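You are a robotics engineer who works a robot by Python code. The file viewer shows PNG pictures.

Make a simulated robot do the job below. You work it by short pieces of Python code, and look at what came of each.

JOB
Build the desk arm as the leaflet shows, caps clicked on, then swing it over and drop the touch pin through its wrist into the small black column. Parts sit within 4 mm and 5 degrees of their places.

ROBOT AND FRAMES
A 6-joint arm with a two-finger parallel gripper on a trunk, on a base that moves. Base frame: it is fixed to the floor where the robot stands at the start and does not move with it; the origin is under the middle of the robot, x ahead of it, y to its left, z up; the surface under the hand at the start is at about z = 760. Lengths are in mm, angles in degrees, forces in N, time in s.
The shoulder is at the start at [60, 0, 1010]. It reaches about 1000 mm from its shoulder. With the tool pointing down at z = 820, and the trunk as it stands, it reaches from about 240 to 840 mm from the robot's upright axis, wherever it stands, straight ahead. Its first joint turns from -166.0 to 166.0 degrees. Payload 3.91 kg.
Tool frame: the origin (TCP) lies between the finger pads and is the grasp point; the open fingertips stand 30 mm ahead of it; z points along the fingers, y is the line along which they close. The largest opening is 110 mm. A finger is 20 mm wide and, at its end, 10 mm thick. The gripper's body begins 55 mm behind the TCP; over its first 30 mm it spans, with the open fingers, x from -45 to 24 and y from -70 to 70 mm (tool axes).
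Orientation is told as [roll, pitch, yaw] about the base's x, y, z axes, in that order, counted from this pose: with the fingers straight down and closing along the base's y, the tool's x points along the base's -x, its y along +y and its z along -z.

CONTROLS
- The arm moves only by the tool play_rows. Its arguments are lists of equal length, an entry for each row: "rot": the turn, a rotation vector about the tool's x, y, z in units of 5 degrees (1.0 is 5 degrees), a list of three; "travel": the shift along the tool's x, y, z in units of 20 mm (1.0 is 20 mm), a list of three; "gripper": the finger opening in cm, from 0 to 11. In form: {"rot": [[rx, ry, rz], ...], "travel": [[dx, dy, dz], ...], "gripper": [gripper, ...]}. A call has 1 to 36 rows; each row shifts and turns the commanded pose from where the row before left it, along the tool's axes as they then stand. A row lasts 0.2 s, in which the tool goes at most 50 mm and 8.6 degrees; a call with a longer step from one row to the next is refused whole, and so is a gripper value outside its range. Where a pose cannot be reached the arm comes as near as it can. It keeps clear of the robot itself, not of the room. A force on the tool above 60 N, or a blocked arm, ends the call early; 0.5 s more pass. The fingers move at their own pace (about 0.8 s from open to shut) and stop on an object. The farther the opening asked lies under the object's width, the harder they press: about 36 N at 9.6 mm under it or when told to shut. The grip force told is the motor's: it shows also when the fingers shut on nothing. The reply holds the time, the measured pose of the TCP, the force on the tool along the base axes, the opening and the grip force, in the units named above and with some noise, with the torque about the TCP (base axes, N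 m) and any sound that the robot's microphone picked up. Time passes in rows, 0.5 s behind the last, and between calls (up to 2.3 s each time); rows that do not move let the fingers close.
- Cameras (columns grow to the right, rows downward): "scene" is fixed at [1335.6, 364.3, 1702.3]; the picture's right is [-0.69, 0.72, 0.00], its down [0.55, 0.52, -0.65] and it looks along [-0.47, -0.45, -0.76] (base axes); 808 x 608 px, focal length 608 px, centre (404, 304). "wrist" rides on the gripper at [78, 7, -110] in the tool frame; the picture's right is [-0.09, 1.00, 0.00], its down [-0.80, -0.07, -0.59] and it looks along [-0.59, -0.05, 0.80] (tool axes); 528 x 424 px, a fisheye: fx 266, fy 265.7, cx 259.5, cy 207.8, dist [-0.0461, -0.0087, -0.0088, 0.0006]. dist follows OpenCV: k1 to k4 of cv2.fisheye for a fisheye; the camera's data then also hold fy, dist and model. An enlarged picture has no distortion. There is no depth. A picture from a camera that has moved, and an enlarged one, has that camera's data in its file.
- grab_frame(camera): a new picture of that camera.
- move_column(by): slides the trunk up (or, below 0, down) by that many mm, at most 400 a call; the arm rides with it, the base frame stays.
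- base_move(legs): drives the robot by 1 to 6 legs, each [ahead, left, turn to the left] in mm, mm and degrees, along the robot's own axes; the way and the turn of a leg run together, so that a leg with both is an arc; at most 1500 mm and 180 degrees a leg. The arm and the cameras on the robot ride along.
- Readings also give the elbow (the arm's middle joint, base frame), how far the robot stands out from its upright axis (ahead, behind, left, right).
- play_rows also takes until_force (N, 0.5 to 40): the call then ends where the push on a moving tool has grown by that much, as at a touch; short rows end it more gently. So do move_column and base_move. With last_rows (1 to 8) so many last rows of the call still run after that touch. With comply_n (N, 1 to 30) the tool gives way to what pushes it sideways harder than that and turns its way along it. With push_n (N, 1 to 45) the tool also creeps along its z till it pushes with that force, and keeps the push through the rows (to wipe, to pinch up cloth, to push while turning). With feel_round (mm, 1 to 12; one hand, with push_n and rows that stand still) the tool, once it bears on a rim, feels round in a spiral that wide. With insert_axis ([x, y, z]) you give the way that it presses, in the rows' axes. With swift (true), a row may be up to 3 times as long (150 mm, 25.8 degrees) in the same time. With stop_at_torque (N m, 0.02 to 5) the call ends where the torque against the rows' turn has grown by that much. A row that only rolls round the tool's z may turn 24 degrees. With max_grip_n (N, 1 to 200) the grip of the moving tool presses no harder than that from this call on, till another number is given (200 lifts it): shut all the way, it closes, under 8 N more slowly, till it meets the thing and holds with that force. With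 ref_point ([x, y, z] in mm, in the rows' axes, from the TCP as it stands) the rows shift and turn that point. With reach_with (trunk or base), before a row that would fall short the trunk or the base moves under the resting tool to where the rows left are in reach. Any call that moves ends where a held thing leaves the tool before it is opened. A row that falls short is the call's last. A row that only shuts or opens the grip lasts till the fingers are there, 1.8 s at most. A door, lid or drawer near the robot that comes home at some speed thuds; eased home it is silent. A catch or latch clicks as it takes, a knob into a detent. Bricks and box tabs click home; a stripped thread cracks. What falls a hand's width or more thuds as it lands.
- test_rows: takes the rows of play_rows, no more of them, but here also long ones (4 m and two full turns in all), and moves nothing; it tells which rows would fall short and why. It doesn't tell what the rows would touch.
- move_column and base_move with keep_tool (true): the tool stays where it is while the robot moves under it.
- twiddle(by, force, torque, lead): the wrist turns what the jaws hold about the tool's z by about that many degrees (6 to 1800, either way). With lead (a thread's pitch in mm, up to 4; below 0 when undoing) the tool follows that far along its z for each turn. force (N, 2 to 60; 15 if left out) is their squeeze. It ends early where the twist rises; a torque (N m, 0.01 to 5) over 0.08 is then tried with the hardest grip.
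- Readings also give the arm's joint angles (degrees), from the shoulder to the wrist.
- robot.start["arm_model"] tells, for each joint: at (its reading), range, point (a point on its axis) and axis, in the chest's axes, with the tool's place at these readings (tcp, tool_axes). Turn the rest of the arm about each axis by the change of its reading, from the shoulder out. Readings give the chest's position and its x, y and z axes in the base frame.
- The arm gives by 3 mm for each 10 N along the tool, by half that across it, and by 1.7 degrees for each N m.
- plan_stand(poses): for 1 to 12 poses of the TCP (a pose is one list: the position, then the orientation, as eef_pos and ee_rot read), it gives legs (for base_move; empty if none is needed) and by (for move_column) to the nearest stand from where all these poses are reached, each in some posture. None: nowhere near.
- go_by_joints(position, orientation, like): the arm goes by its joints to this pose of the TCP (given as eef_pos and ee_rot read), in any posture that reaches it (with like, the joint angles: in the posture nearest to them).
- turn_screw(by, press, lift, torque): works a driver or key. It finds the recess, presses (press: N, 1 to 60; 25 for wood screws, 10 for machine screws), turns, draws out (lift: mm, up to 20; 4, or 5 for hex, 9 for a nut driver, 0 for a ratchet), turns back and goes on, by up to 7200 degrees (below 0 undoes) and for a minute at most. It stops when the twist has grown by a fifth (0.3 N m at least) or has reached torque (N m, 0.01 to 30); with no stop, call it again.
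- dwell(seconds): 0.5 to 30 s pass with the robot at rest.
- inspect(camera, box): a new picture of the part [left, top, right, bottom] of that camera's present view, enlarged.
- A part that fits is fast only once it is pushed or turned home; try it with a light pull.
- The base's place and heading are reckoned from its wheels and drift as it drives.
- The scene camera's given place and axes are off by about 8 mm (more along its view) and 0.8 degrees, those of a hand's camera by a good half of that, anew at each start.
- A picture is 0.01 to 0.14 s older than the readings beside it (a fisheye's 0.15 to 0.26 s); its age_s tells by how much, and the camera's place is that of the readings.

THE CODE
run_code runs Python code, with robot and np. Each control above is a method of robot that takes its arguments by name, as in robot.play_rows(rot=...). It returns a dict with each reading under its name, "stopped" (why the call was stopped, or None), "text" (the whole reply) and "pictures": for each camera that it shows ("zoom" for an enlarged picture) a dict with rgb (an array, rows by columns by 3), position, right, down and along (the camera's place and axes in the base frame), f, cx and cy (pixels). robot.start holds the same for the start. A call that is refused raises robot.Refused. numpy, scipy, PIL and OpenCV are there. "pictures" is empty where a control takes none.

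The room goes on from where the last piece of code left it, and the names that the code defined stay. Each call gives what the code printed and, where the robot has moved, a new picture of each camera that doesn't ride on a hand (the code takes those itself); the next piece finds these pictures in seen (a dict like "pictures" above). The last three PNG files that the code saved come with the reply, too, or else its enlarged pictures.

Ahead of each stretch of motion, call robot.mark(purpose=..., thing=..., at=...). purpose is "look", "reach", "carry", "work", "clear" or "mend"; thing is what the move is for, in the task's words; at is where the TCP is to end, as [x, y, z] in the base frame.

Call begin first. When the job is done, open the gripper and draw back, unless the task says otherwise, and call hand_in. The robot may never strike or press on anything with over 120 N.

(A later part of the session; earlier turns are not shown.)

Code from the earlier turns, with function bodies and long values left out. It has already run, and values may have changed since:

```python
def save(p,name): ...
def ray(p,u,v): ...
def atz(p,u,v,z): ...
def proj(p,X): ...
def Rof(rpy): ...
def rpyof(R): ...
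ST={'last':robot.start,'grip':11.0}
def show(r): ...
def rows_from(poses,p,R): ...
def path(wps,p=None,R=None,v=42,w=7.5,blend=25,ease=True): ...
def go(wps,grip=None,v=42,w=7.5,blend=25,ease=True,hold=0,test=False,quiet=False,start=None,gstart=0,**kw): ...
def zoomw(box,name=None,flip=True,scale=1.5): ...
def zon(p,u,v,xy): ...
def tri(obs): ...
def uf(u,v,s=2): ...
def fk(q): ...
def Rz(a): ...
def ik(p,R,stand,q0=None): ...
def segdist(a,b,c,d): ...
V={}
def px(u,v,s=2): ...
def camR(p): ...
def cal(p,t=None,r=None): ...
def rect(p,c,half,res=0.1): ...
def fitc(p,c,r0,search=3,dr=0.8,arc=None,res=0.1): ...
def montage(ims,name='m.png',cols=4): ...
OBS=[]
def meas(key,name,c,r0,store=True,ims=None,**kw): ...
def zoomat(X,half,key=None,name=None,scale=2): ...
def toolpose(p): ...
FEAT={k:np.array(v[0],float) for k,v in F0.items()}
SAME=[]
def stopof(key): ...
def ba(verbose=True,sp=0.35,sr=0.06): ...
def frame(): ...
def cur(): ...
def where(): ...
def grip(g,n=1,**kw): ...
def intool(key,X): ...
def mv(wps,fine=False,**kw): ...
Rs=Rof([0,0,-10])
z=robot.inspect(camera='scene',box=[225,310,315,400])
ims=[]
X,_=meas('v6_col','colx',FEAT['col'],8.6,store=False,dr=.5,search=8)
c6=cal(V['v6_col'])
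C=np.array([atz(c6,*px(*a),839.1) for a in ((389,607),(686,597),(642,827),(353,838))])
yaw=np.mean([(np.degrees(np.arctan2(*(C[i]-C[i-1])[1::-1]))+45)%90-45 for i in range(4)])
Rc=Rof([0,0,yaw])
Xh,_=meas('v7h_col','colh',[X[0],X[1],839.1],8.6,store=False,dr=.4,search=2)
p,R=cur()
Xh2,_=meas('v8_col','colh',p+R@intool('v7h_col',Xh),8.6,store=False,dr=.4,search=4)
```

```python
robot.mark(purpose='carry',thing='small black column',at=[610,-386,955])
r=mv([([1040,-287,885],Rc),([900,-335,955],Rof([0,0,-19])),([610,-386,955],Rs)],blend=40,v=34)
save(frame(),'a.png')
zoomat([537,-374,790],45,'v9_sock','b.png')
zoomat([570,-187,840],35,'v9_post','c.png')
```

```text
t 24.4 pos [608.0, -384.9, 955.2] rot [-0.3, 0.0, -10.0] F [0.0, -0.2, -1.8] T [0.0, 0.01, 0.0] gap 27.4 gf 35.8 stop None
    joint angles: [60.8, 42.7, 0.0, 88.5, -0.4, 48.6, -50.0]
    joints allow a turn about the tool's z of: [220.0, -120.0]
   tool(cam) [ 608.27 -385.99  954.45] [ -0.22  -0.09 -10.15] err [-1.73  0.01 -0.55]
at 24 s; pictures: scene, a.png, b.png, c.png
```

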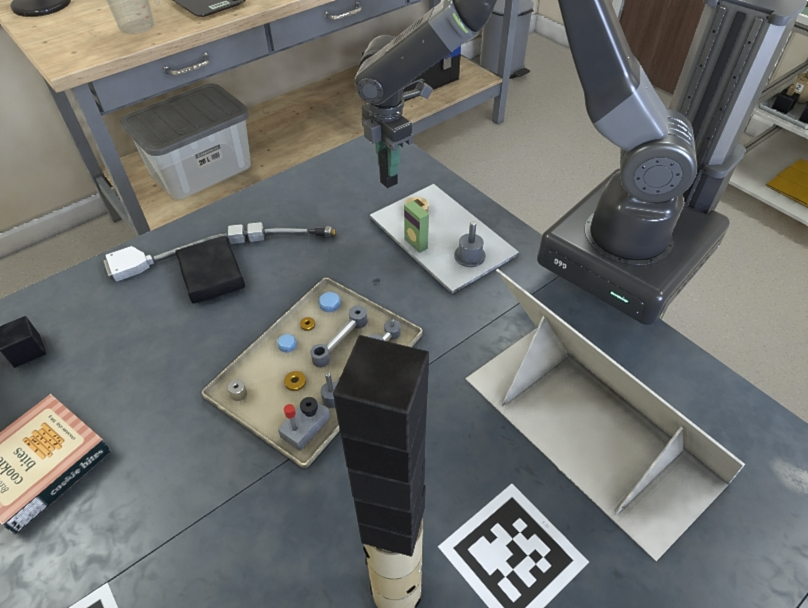

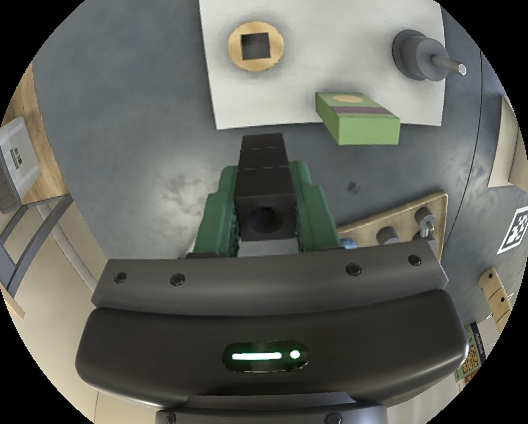

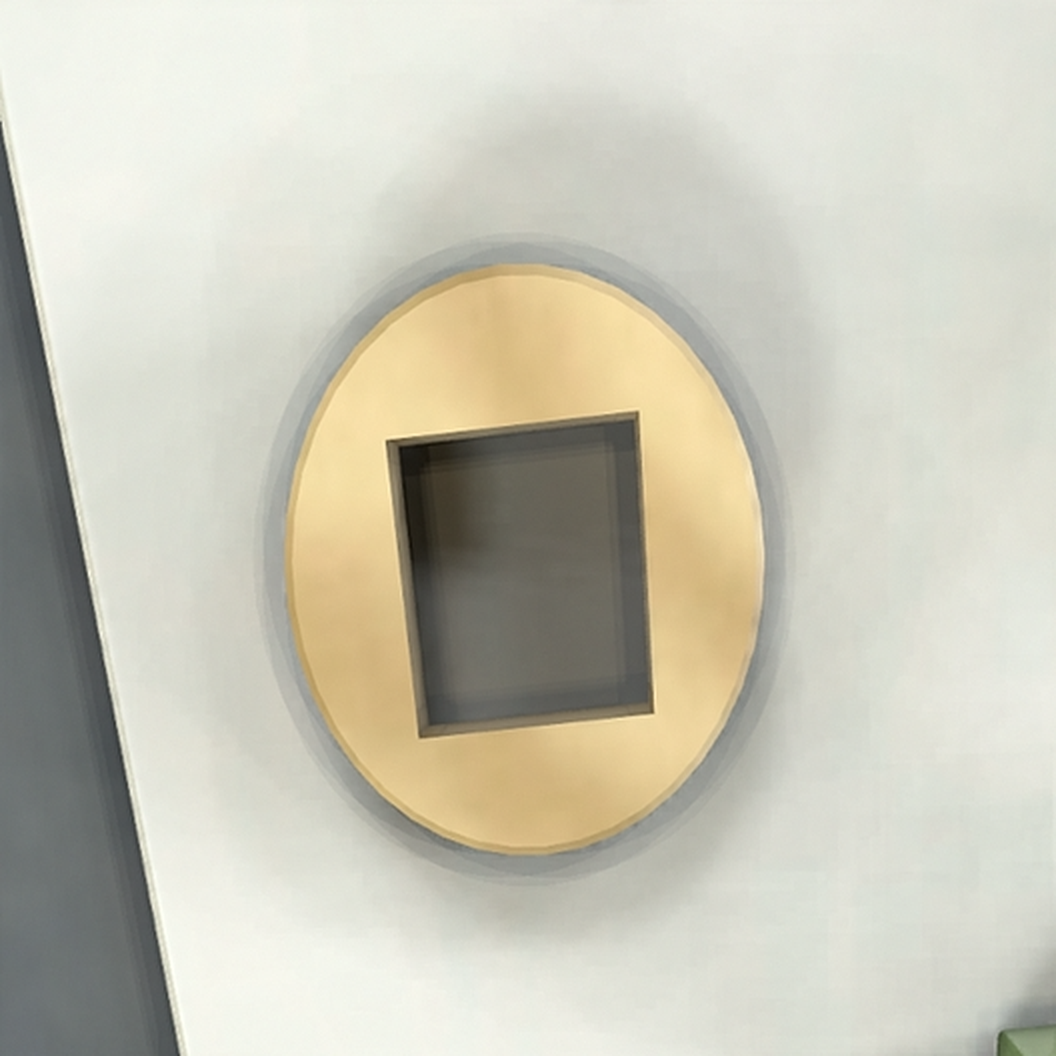

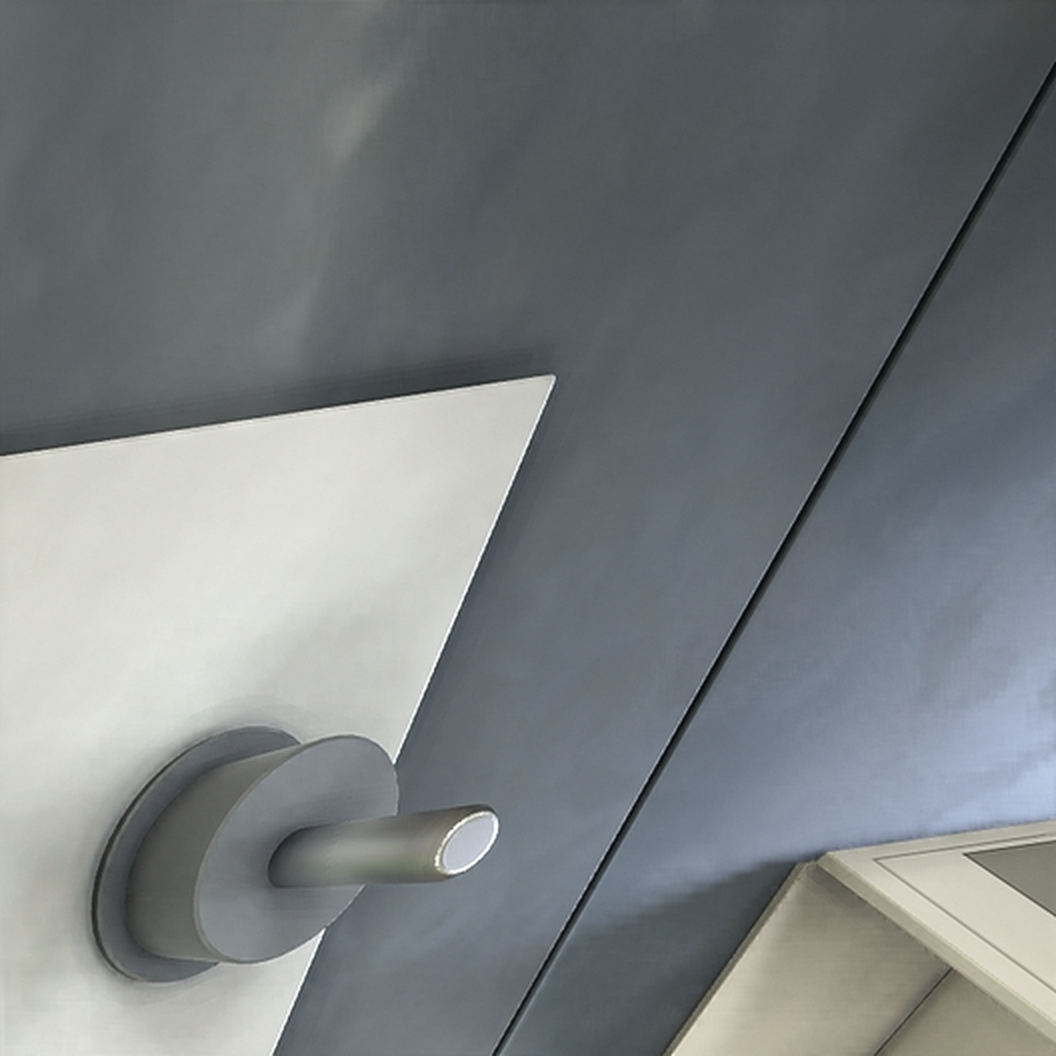

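```python
def square(key,pts,zz):
    c=cal(V[key]);C=np.array([atz(c,*px(*a),zz) for a in pts])
    yw=[(np.degrees(np.arctan2(*(C[i]-C[i-1])[1::-1]))+45)%90-45 for i in range(4)]
    print(zz,C.mean(0),np.linalg.norm(C-np.roll(C,1,0),axis=1),np.array(yw));return C,np.mean(yw)
SK=((386,440),(639,411),(655,713),(419,739))
for zz in (786,790): C,ys=square('v9_sock',SK,zz)
ims=[];Xs,_=meas('v9_sock','sock',C.mean(0),29,ims=ims,dr=1.5,search=1.5);FEAT['sock']=Xs
FEAT['post']=atz(cal(V['v9_post']),*px(468,841),868);print(FEAT['post'])
FEAT['post'],_=meas('v9_post','post',FEAT['post'],5.2,ims=ims,dr=.6,search=1.5)
FEAT['ped'],_=meas('v9_post','ped',[*FEAT['post'][:2],815],28,ims=ims,dr=2,search=5)
zoomat(cur()[0]+[0,0,-30],45,'v9_col','a.png')
p,R=cur();Xh2,_=meas('v9_col','colh',p+R@intool('v7h_col',Xh),8.7,store=False,dr=.4,search=4); print('col top in tool',intool('v9_col',Xh2))
montage(ims)
```

```text
786 [ 531.99 -374.42  786.  ] [29.23 29.13 29.1  29.3 ] [-10.23 -10.11  -9.89  -9.86]
790 [ 531.97 -374.32  790.  ] [28.81 28.71 28.68 28.88] [-10.23 -10.11  -9.89  -9.86]
v9_sock   sock     [ 531.89 -374.39  790.  ] r 28.04 res 0.04
[ 564.93 -187.5   868.  ]
v9_post   post     [ 565.33 -187.73  868.  ] r 5.74 res 0.10
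v9_post   ped      [ 565.16 -187.13  815.  ] r 25.95 res 0.05
v9_col    colh     [ 609.75 -386.19  963.82] r 8.77 res 0.01
col top in tool [-1.51  0.03 -9.37]
at 24 s; pictures: a.png, m.png
```

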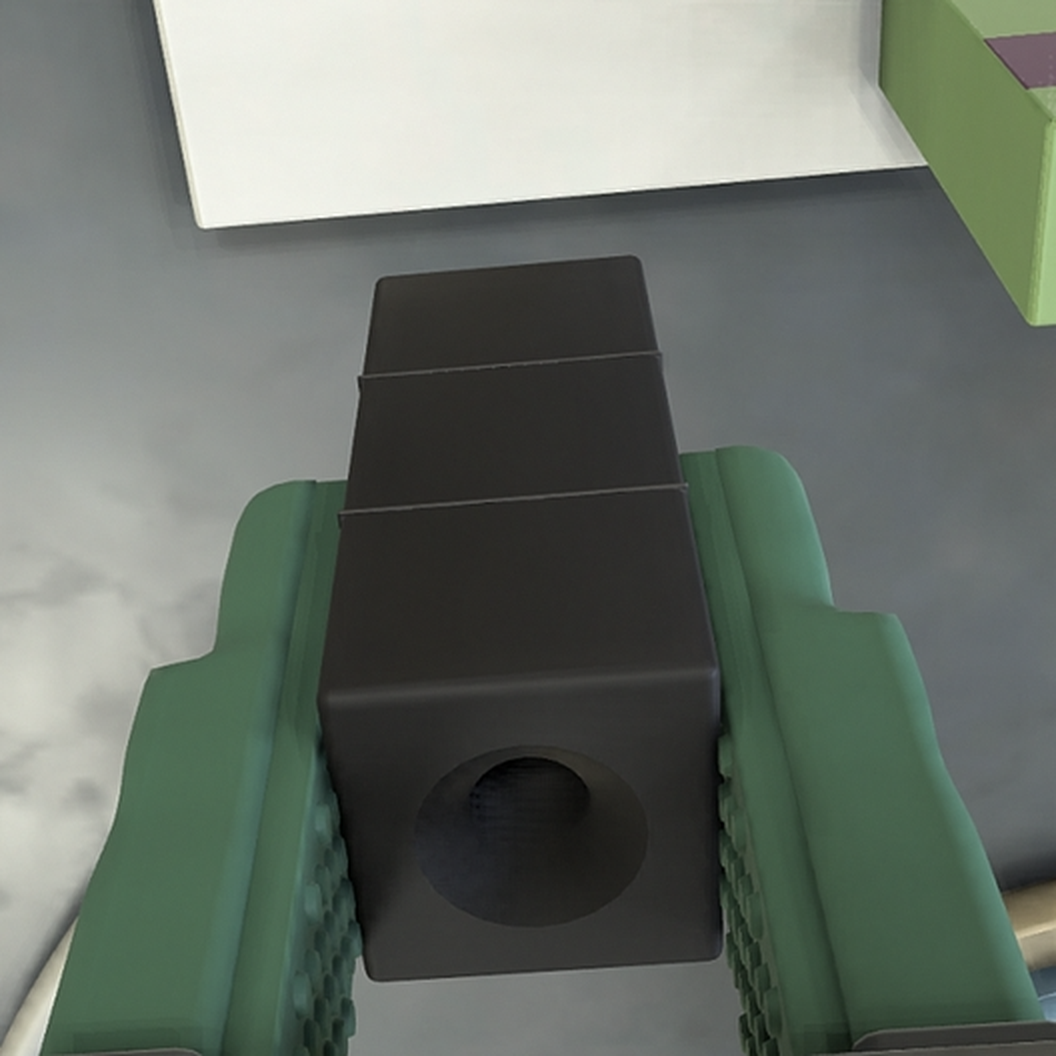

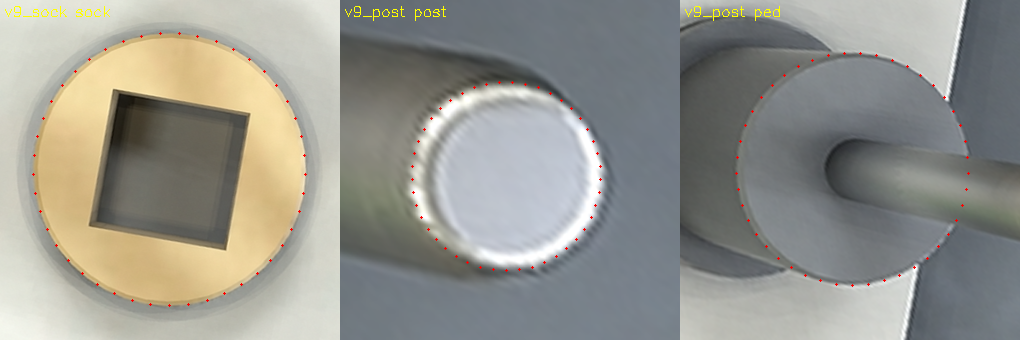

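```python
robot.mark(purpose='carry',thing='small black column',at=[530.4,-374.1,869])
r=mv([([533,-374.5,900],Rs),([530.4,-374.1,869],Rs)],v=28,blend=15)
zoomat([525,-373,795],32,'v10_sock','a.png')
zoomat(FEAT['post'],15,'v10_post');zoomat(FEAT['ped'],30,'v10_ped')
ims=[];meas('v10_sock','sock',FEAT['sock'],28,ims=ims,dr=.6,search=2,arc=(70,270))
meas('v10_post','post',FEAT['post'],5.7,ims=ims,dr=.4,search=5);meas('v10_ped','ped',FEAT['ped'],26,ims=ims,dr=.6,search=4)
montage(ims)
```

```text
t 26.1 pos [530.1, -375.8, 871.1] rot [-0.2, -0.1, -10.0] F [-1.0, -0.2, -1.4] T [0.03, -0.01, 0.03] gap 27.4 gf 35.9 stop None
    joint angles: [68.8, 49.7, 0.0, 95.7, -0.2, 34.4, -58.1]
    joints allow a turn about the tool's z of: [230.0, -110.0]
   tool(cam) [ 529.21 -375.46  870.33] [ -0.11  -0.09 -10.13] err [-1.19 -1.36  1.33]
v10_sock  sock     [ 530.92 -373.61  790.  ] r 28.08 res 0.04
v10_post  post     [ 563.24 -187.19  868.  ] r 5.56 res 0.06
v10_ped   ped      [ 563.66 -186.43  815.  ] r 25.85 res 0.05
at 26 s; pictures: scene, a.png, m.png
```

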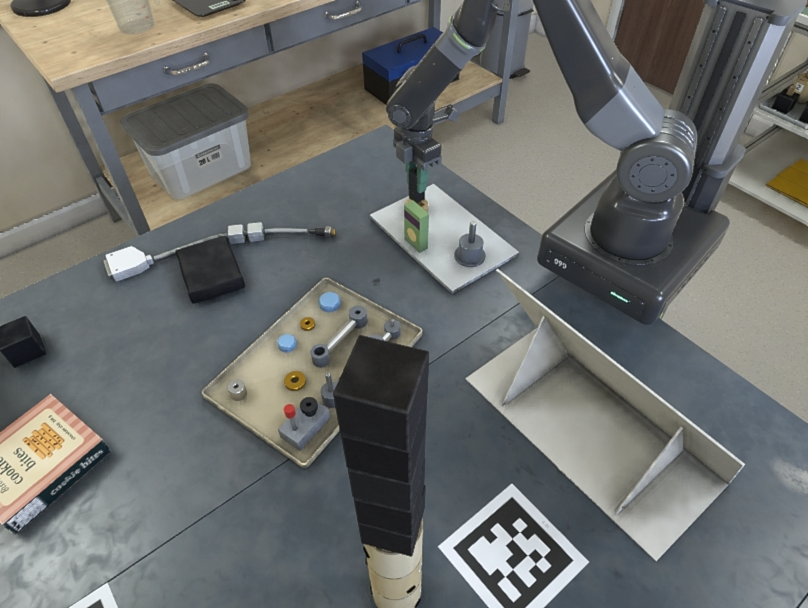

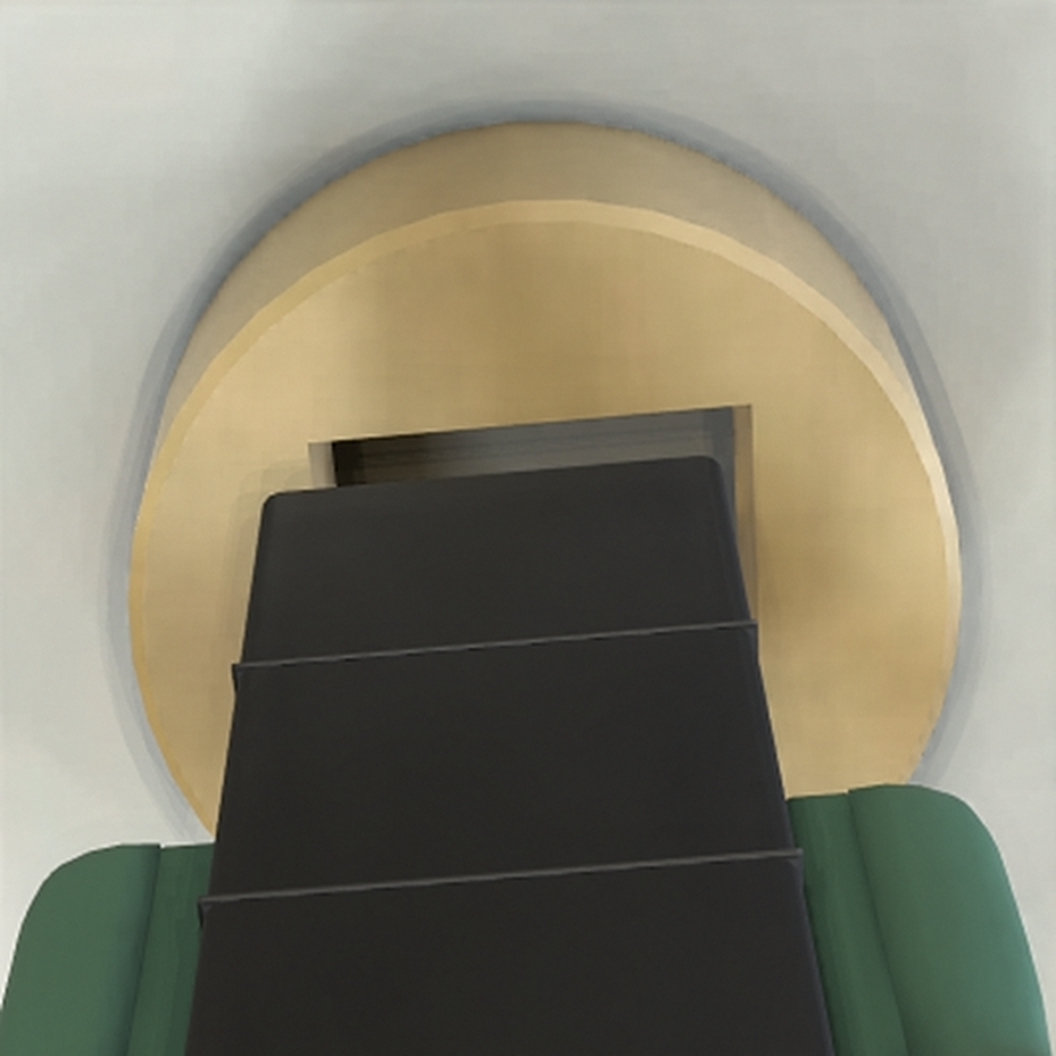

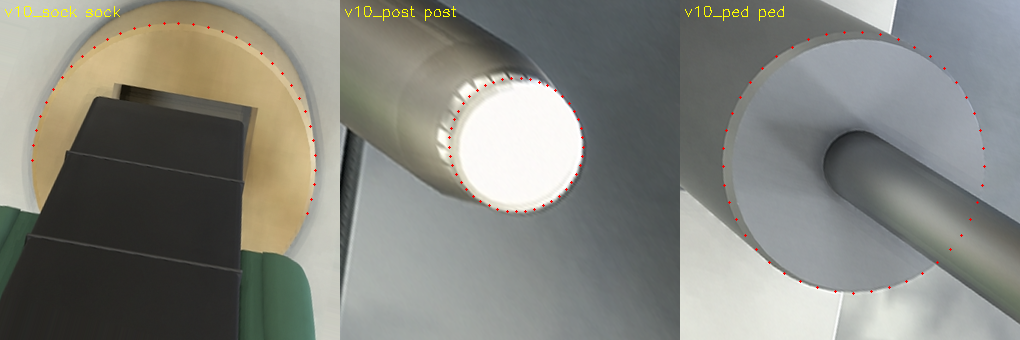

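```python
def pt(key,name,uv,X0=None):
    OBS[:]=[o for o in OBS if not(o[0]==key and o[1]==name)]; OBS.append((key,name,*px(*uv),0))
    if X0 is not None: FEAT[name]=np.array(X0,float)
pt('v9_sock','sk0',SK[0],C[0]);pt('v9_sock','sk1',SK[1],C[1]);pt('v10_sock','sk0',(308,443));pt('v10_sock','sk1',(752,404))
SAME.append(('post','ped'));ba()
p,R=cur();c=cal(V['v10_sock'])
zs=(FEAT['sk0'][2]+FEAT['sk1'][2])/2
s0,s1=atz(c,*px(308,443),zs),atz(c,*px(752,404),zs)
print('socket near edge in tool',R.T@(s0-p),R.T@(s1-p),np.linalg.norm(s0-s1))
for d in (66,68,70):
    a,b=atz(c,*px(265,494),p[2]-d),atz(c,*px(718,453),p[2]-d);print(d,'column',R.T@(a-p),R.T@(b-p),np.linalg.norm(a-b))
c9=cal(V['v9_col']);p9,R9=toolpose(V['v9_col'])
for d in (-8,-9.4,-11):
    Cc=np.array([R9.T@(atz(c9,*px(*a),p9[2]-d)-p9) for a in ((318,697),(721,672),(724,958),(366,983))]);print(d,Cc.ravel(),Cc.mean(0))
```

```text
cam dt(tool) [ 1.5  -2.33  0.2 ] dr [ 0.25 -0.29 -0.18] sd [0.45 0.58 1.93 0.13 0.15 0.13] finger [ 9.8  29.69  0.74] cost 13.2
  bw     [1031.73 -218.11  768.24] sd [1.07 0.56 2.31] r 20.10 err [0.05 0.1  0.16 0.09]
  wr     [ 965.71 -219.9   790.09] sd [0.94 0.49 2.08] r 16.98 err [0.07 0.28 0.03 0.17]
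  sw     [ 926.23 -304.24  769.53] sd [0.87 0.58 2.06] r 15.13 err [0.03 0.08 0.05]
  wt     [1119.33 -274.11  785.33] sd [1.76 0.74 2.74] r 15.00 err [0.08 0.19 0.1 ]
  epin   [1011.09 -138.88  841.88] sd [1.11 0.57 2.15] r 4.10 err [0.16 0.2  0.03]
  hub    [ 885.4  -156.44  792.34] sd [0.99 0.6  2.12] r 22.14 err [0.19 0.12 0.15]
  ehub   [1010.93 -139.01  790.88] sd [1.12 0.6  2.31] r 18.23 err [0.22 0.04 0.16]
  col    [1044.82 -281.93  839.09] sd [1.3  0.68 2.51] r 8.63 err [0.04 0.04]
  fe     [ 850.69 -235.95  791.93] sd [0.91 0.56 2.38] r 17.95 err [0.12 0.12]
  sock   [ 531.54 -373.99  788.75] sd [1.01 0.5  2.33] r 28.21 err [0. 0.]
  post   [ 565.42 -185.07  865.99] sd [1.25 1.12 2.17] r 5.73 err [0.16 0.09]
  ped    [ 565.25 -185.02  813.01] sd [1.26 1.13 2.38] r 26.16 err [0.06 0.02]
  sk0    [ 514.9  -385.59  789.69] sd [0.98 0.52 2.34] r 0.00 err [0.05 0.05]
  sk1    [ 519.96 -357.2   789.51] sd [1.   0.49 2.35] r 0.00 err [0.02 0.02]
  fing err [0.28 0.45 0.46 0.69 0.1  0.02 0.28]
   v10 [ 0.2  -0.17 -0.21 -0.02 -0.   -0.03]
   v3 [ 0.09 -0.16  0.34 -0.01 -0.03 -0.05]
   v4 [-0.08 -0.06 -0.25 -0.02 -0.    0.1 ]
   v5 [ 0.09 -0.03  0.18  0.01 -0.02 -0.02]
   v6 [-0.09  0.26 -0.26  0.02  0.05  0.  ]
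   v9 [-0.2   0.17  0.21  0.03  0.01  0.02]
socket near edge in tool [ 12.58 -12.16  80.73] [12.67 16.78 80.68] 28.939266770518003
66 column [ 14.83 -13.86  66.01] [15.01 13.7  65.95] 27.55703142571453
68 column [ 14.09 -14.06  68.01] [14.28 13.8  67.95] 27.870046206027965
70 column [ 13.36 -14.27  70.01] [13.55 13.91 69.95] 28.18306098634132
-8 [ 11.64 -14.25  -7.96  11.41  14.49  -8.07 -16.07  14.5   -8.03 -16.52 -14.46  -7.92] [-2.38  0.07 -8.  ]
-9.4 [ 12.57 -14.    -9.37  12.35  14.35  -9.47 -14.76  14.36  -9.43 -15.2  -14.2   -9.32] [-1.26  0.13 -9.4 ]
-11 [ 13.63 -13.7  -10.97  13.42  14.2  -11.08 -13.26  14.2  -11.03 -13.69 -13.91 -10.93] [  0.02   0.2  -11.  ]
at 26 s; pictures: none, as the robot has not moved
```

```python
p,R=cur()
tg=p+R@np.array([-1.75,2.44,0]);tg[2]=789.6+69+3; TG=tg.copy()
robot.mark(purpose='carry',thing='small black column',at=[tg[0],tg[1],838])
r=mv([(tg,Rs)],fine=True,v=8)
zoomat([525,-373,795],32,'v11_sock','a.png')
```

```text
t 27.1 pos [533.9, -372.1, 860.8] rot [-0.1, 0.1, -10.1] F [-0.4, 0.6, 0.0] T [0.0, -0.04, -0.02] gap 27.4 gf 35.7 stop None
    joint angles: [68.3, 50.9, 0.0, 95.9, -0.2, 33.0, -57.7]
    joints allow a turn about the tool's z of: [230.0, -110.0]
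   tool(cam) [ 533.3  -372.91  860.8 ] [ -0.12  -0.14 -10.14] err [ 1.94  0.46 -0.8 ]
at 27 s; pictures: scene, a.png
```

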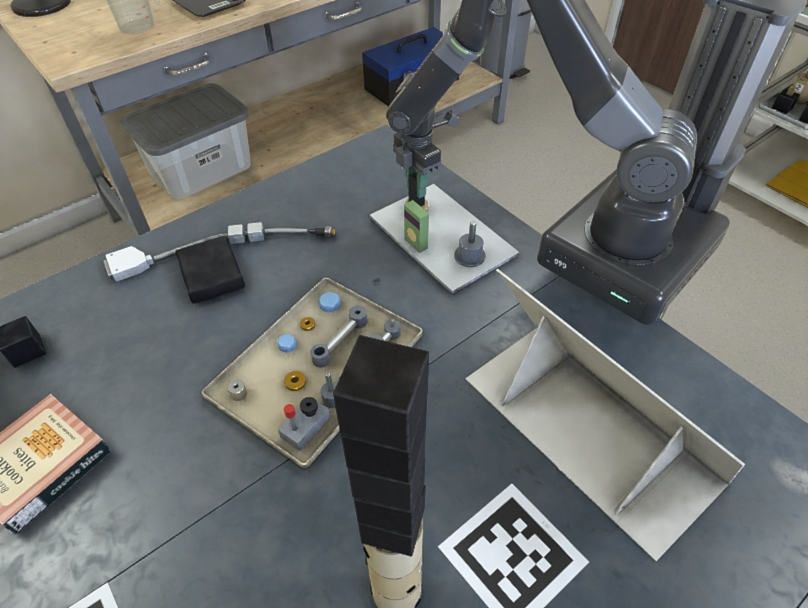

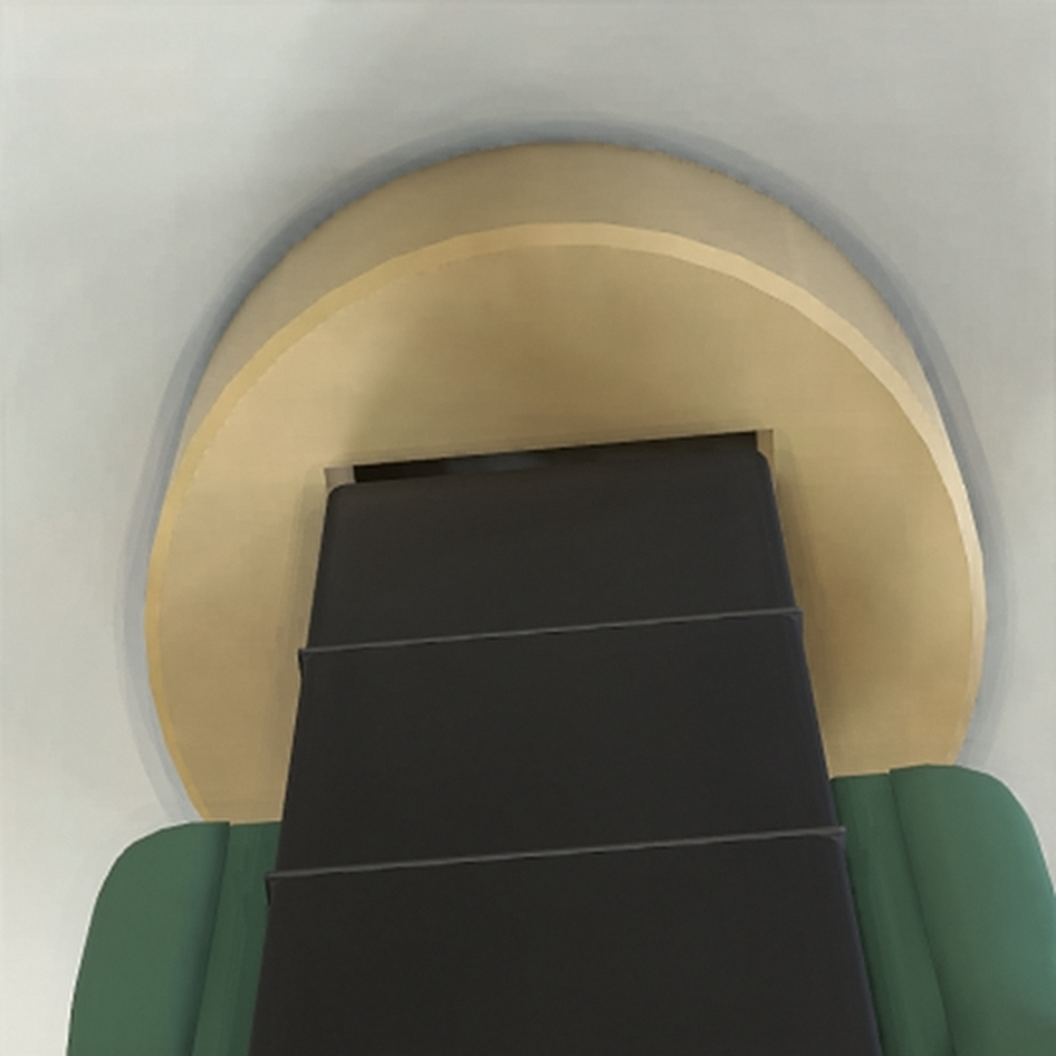

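```python
p,R=cur();c=cal(V['v11_sock'])
s0,s1=atz(c,*px(324,468),zs),atz(c,*px(775,429),zs)
print(s0,s1,FEAT['sk0'],FEAT['sk1'])
print('socket near edge in tool',R.T@(s0-p),R.T@(s1-p),np.linalg.norm(s0-s1))
for d in (68,69,70):
    a,b=atz(c,*px(329,486),p[2]-d),atz(c,*px(769,447),p[2]-d);print(d,'column',R.T@(a-p),R.T@(b-p),np.linalg.norm(a-b))
print(ST['last']['text'])
```

```text
[ 516.95 -385.    789.6 ] [ 522.05 -356.1   789.6 ] [ 514.9  -385.59  789.69] [ 519.96 -357.2   789.51]
socket near edge in tool [ 14.13 -14.63  71.2 ] [14.2  14.72 71.13] 29.34803566904648
68 column [ 14.08 -14.12  68.  ] [14.22 14.12 67.94] 28.240908169712995
69 column [ 13.72 -14.23  69.  ] [13.86 14.17 68.94] 28.39956300264601
70 column [ 13.35 -14.33  70.  ] [13.49 14.23 69.94] 28.558217835579036
time_s: 27.1
eef_pos: [533.9, -372.1, 860.8]
ee_rot: [-0.1, 0.1, -10.1]
ft_force: [-0.4, 0.6, 0.0]
wrist_torque: [0.0, -0.04, -0.02]
finger_gap: 27.4
grip_force: 35.7
joint angles: [68.3, 50.9, 0.0, 95.9, -0.2, 33.0, -57.7]
elbow: [533.9, -201.6, 1396.0]
joints allow a turn about the tool's z of: [230.0, -110.0]
trunk travel left (down, up): [-500.0, 40.0]
robot x, y, heading: [360.8, 76.8, 0.3]
stands out: [281.0, 280.0, 280.0, 511.0]
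chest position: [362.4, 76.0, 1084.3]
chest axes: [[1.0, 0.0065, -0.0001], [-0.0065, 1.0, 0.0018], [0.0001, -0.0018, 1.0]]
at 27 s; pictures: none, as the robot has not moved
```

```python
def rel(d,v=5,dR=None,**kw):
    """shift by d (base axes) from the commanded pose"""
    p,R=cur(); d=np.array(d,float)
    return mv([(p+d,R if dR is None else dR@R)],fine=True,v=v,**kw)
r=rel([0.2,0,-27],v=4,until_force=7)
zoomat([525,-373,800],40,'v12_sock','a.png')
```

```text
t 29.3 pos [532.7, -372.8, 838.0] rot [-0.2, 0.0, -9.6] F [1.4, -1.8, -0.6] T [-0.09, 0.02, -0.06] gap 27.4 gf 36.1 stop stopped in row 9: the force on the tool changed by as much as was asked; the commanded pose now lies on the row's line, as far along as the tool got
    joint angles: [68.3, 53.7, 0.0, 95.7, -0.1, 30.3, -58.2]
    joints allow a turn about the tool's z of: [230.0, -110.0]
    stopped in row 9: the force on the tool changed by as much as was asked; the commanded pose now lies on the row's line, as far along as the tool got
   tool(cam) [ 532.85 -373.23  838.31] [-0.25 -0.28 -9.79] err [-0.65 -0.32  4.51]
at 29 s; pictures: scene, a.png
```

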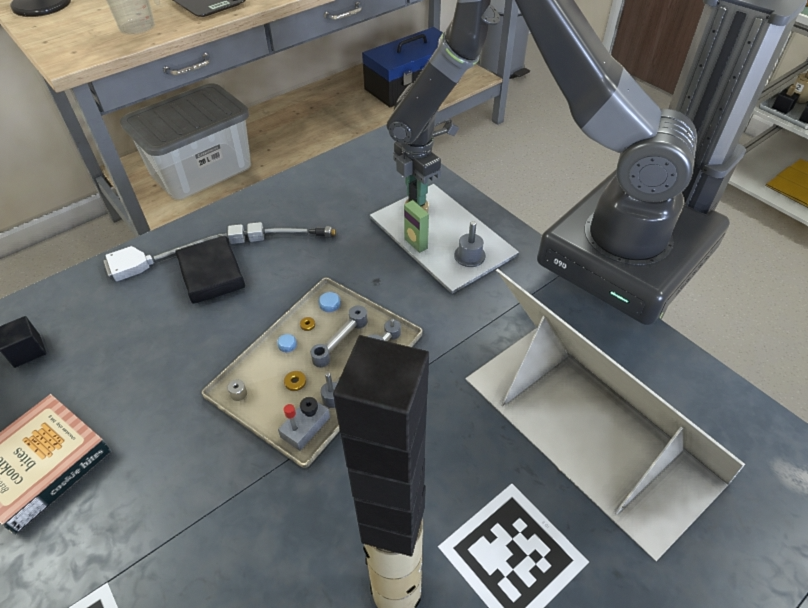

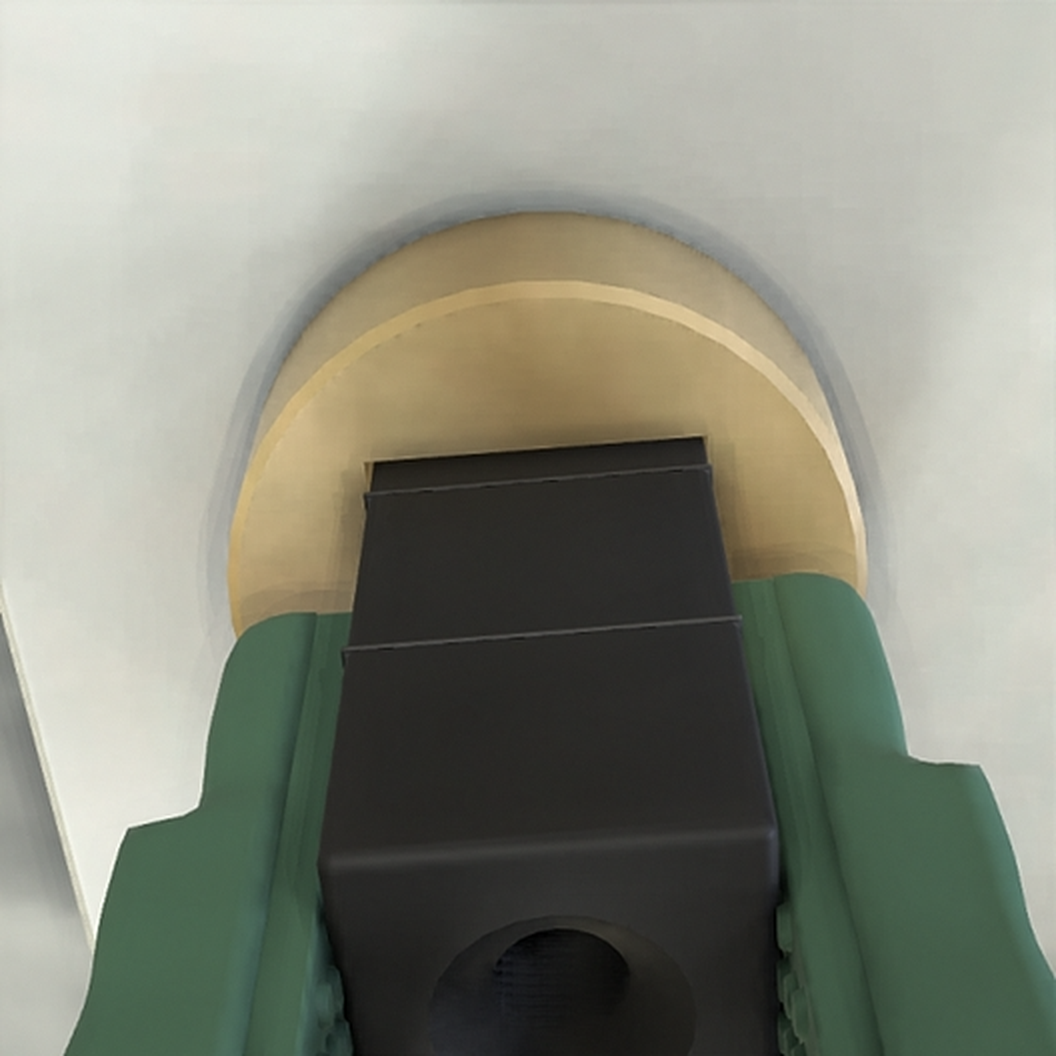

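```python
def go(wps,grip=None,v=42,w=7.5,blend=25,ease=True,hold=0,test=False,quiet=False,start=None,gstart=0,pre=0,g0=None,**kw):
    p,R=cur() if start is None else start
    poses=[(p,R)]*pre+path(wps,p,R,v,w,blend,ease)
    poses+= [poses[-1]]*hold
    rot,tr=rows_from(poses,p,R)
    for i in list(range(pre))+list(range(len(rot)-hold,len(rot))): rot[i]=[0,0,0];tr[i]=[0,0,0]
    g=ST['grip'] if grip is None else grip
    gs=[(ST['grip'] if g0 is None else g0) if i<gstart else g for i in range(len(rot))]
    if test:
        r=robot.test_rows(rot=rot[:36],travel=tr[:36],gripper=gs[:36]); print(len(rot),r['text']); return r
    for i in range(0,len(rot),36):
        r=robot.play_rows(rot=rot[i:i+36],travel=tr[i:i+36],gripper=gs[i:i+36],**kw)
        ST['last']=r; ST['grip']=gs[min(i+35,len(gs)-1)]
        if r['stopped']: break
    if not quiet: show(r)
    return r
p,R=cur();Rw=Rof([0,0,-20]);B=FEAT['bw']
robot.mark(purpose='clear',thing='small black column',at=[p[0],p[1],900])
r=mv([([p[0],p[1],893],R)],grip=5.6,pre=1,v=30)
zoomat([531.5,-374,830],45,'v13_col','a.png');zoomat(FEAT['post'],15,'v13_post');zoomat(FEAT['ped'],30,'v13_ped')
robot.mark(purpose='reach',thing='big washer',at=[B[0],B[1],830])
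r=mv([([560,-368,925],Rs),([700,-330,930],Rs),([B[0]-25,B[1]-5,880],Rw),([B[0],B[1],830],Rw)],blend=30)
zoomat(B,32,'v14_bw','b.png')
ims=[];meas('v14_bw','bw',B,20.1,ims=ims,dr=.5,search=3)
for n,r0 in (('wr',16.9),('epin',4.1),('ehub',18.2)):
    if zoomat(FEAT[n],r0+12,'v14_'+n) is not None: meas('v14_'+n,n,FEAT[n],r0,ims=ims,dr=.5,search=3)
meas('v13_post','post',FEAT['post'],5.7,ims=ims,dr=.4,search=4);meas('v13_ped','ped',FEAT['ped'],26,ims=ims,dr=.6,search=4)
meas('v13_col','sock',FEAT['sock'],28.1,ims=ims,dr=.6,search=3,arc=(70,270))
FEAT['colS'],_=meas('v13_col','colS',[*FEAT['sock'][:2],849.5],8.6,ims=ims,dr=.4,search=3)
montage(ims)
```

```text
t 31.0 pos [534.0, -373.3, 893.3] rot [0.1, 0.3, -9.7] F [0.0, 0.5, 0.2] T [0.01, 0.02, -0.01] gap 56.4 gf 0.1 stop None
    joint angles: [68.2, 46.9, 0.0, 95.7, -0.3, 37.6, -57.8]
    joints allow a turn about the tool's z of: [230.0, -110.0]
   tool(cam) [ 533.32 -373.3   893.39] [ 0.16  0.14 -9.71] err [ 0.46 -0.08  0.39]
t 35.0 pos [1032.4, -219.7, 828.0] rot [0.3, 0.3, -20.2] F [0.2, 0.7, -0.3] T [-0.01, -0.01, 0.02] gap 56.4 gf 0.1 stop None
    joint angles: [20.9, 72.0, 0.0, 49.4, 0.4, 58.8, -0.5]
    joints allow a turn about the tool's z of: [170.0, -170.0]
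   tool(cam) [1030.79 -218.83  827.37] [  0.36   0.29 -20.16] err [-0.94 -0.72 -2.63]
v14_bw    bw       [1031.75 -218.57  768.24] r 20.31 res 0.04
v14_wr    wr       [ 965.22 -220.76  790.09] r 17.34 res 0.02
v14_epin  epin     [1011.25 -138.52  841.88] r 4.12 res 0.05
v14_ehub  ehub     [1010.6  -138.91  790.88] r 18.38 res 0.04
v13_post  post     [ 565.66 -183.74  865.99] r 5.89 res 0.09
v13_ped   ped      [ 565.27 -183.87  813.01] r 26.25 res 0.05
v13_col   sock     [ 531.47 -373.72  788.75] r 28.29 res 0.04
v13_col   colS     [ 531.19 -373.18  849.5 ] r 8.57 res 0.01
at 35 s; pictures: scene, a.png, b.png, m.png
```

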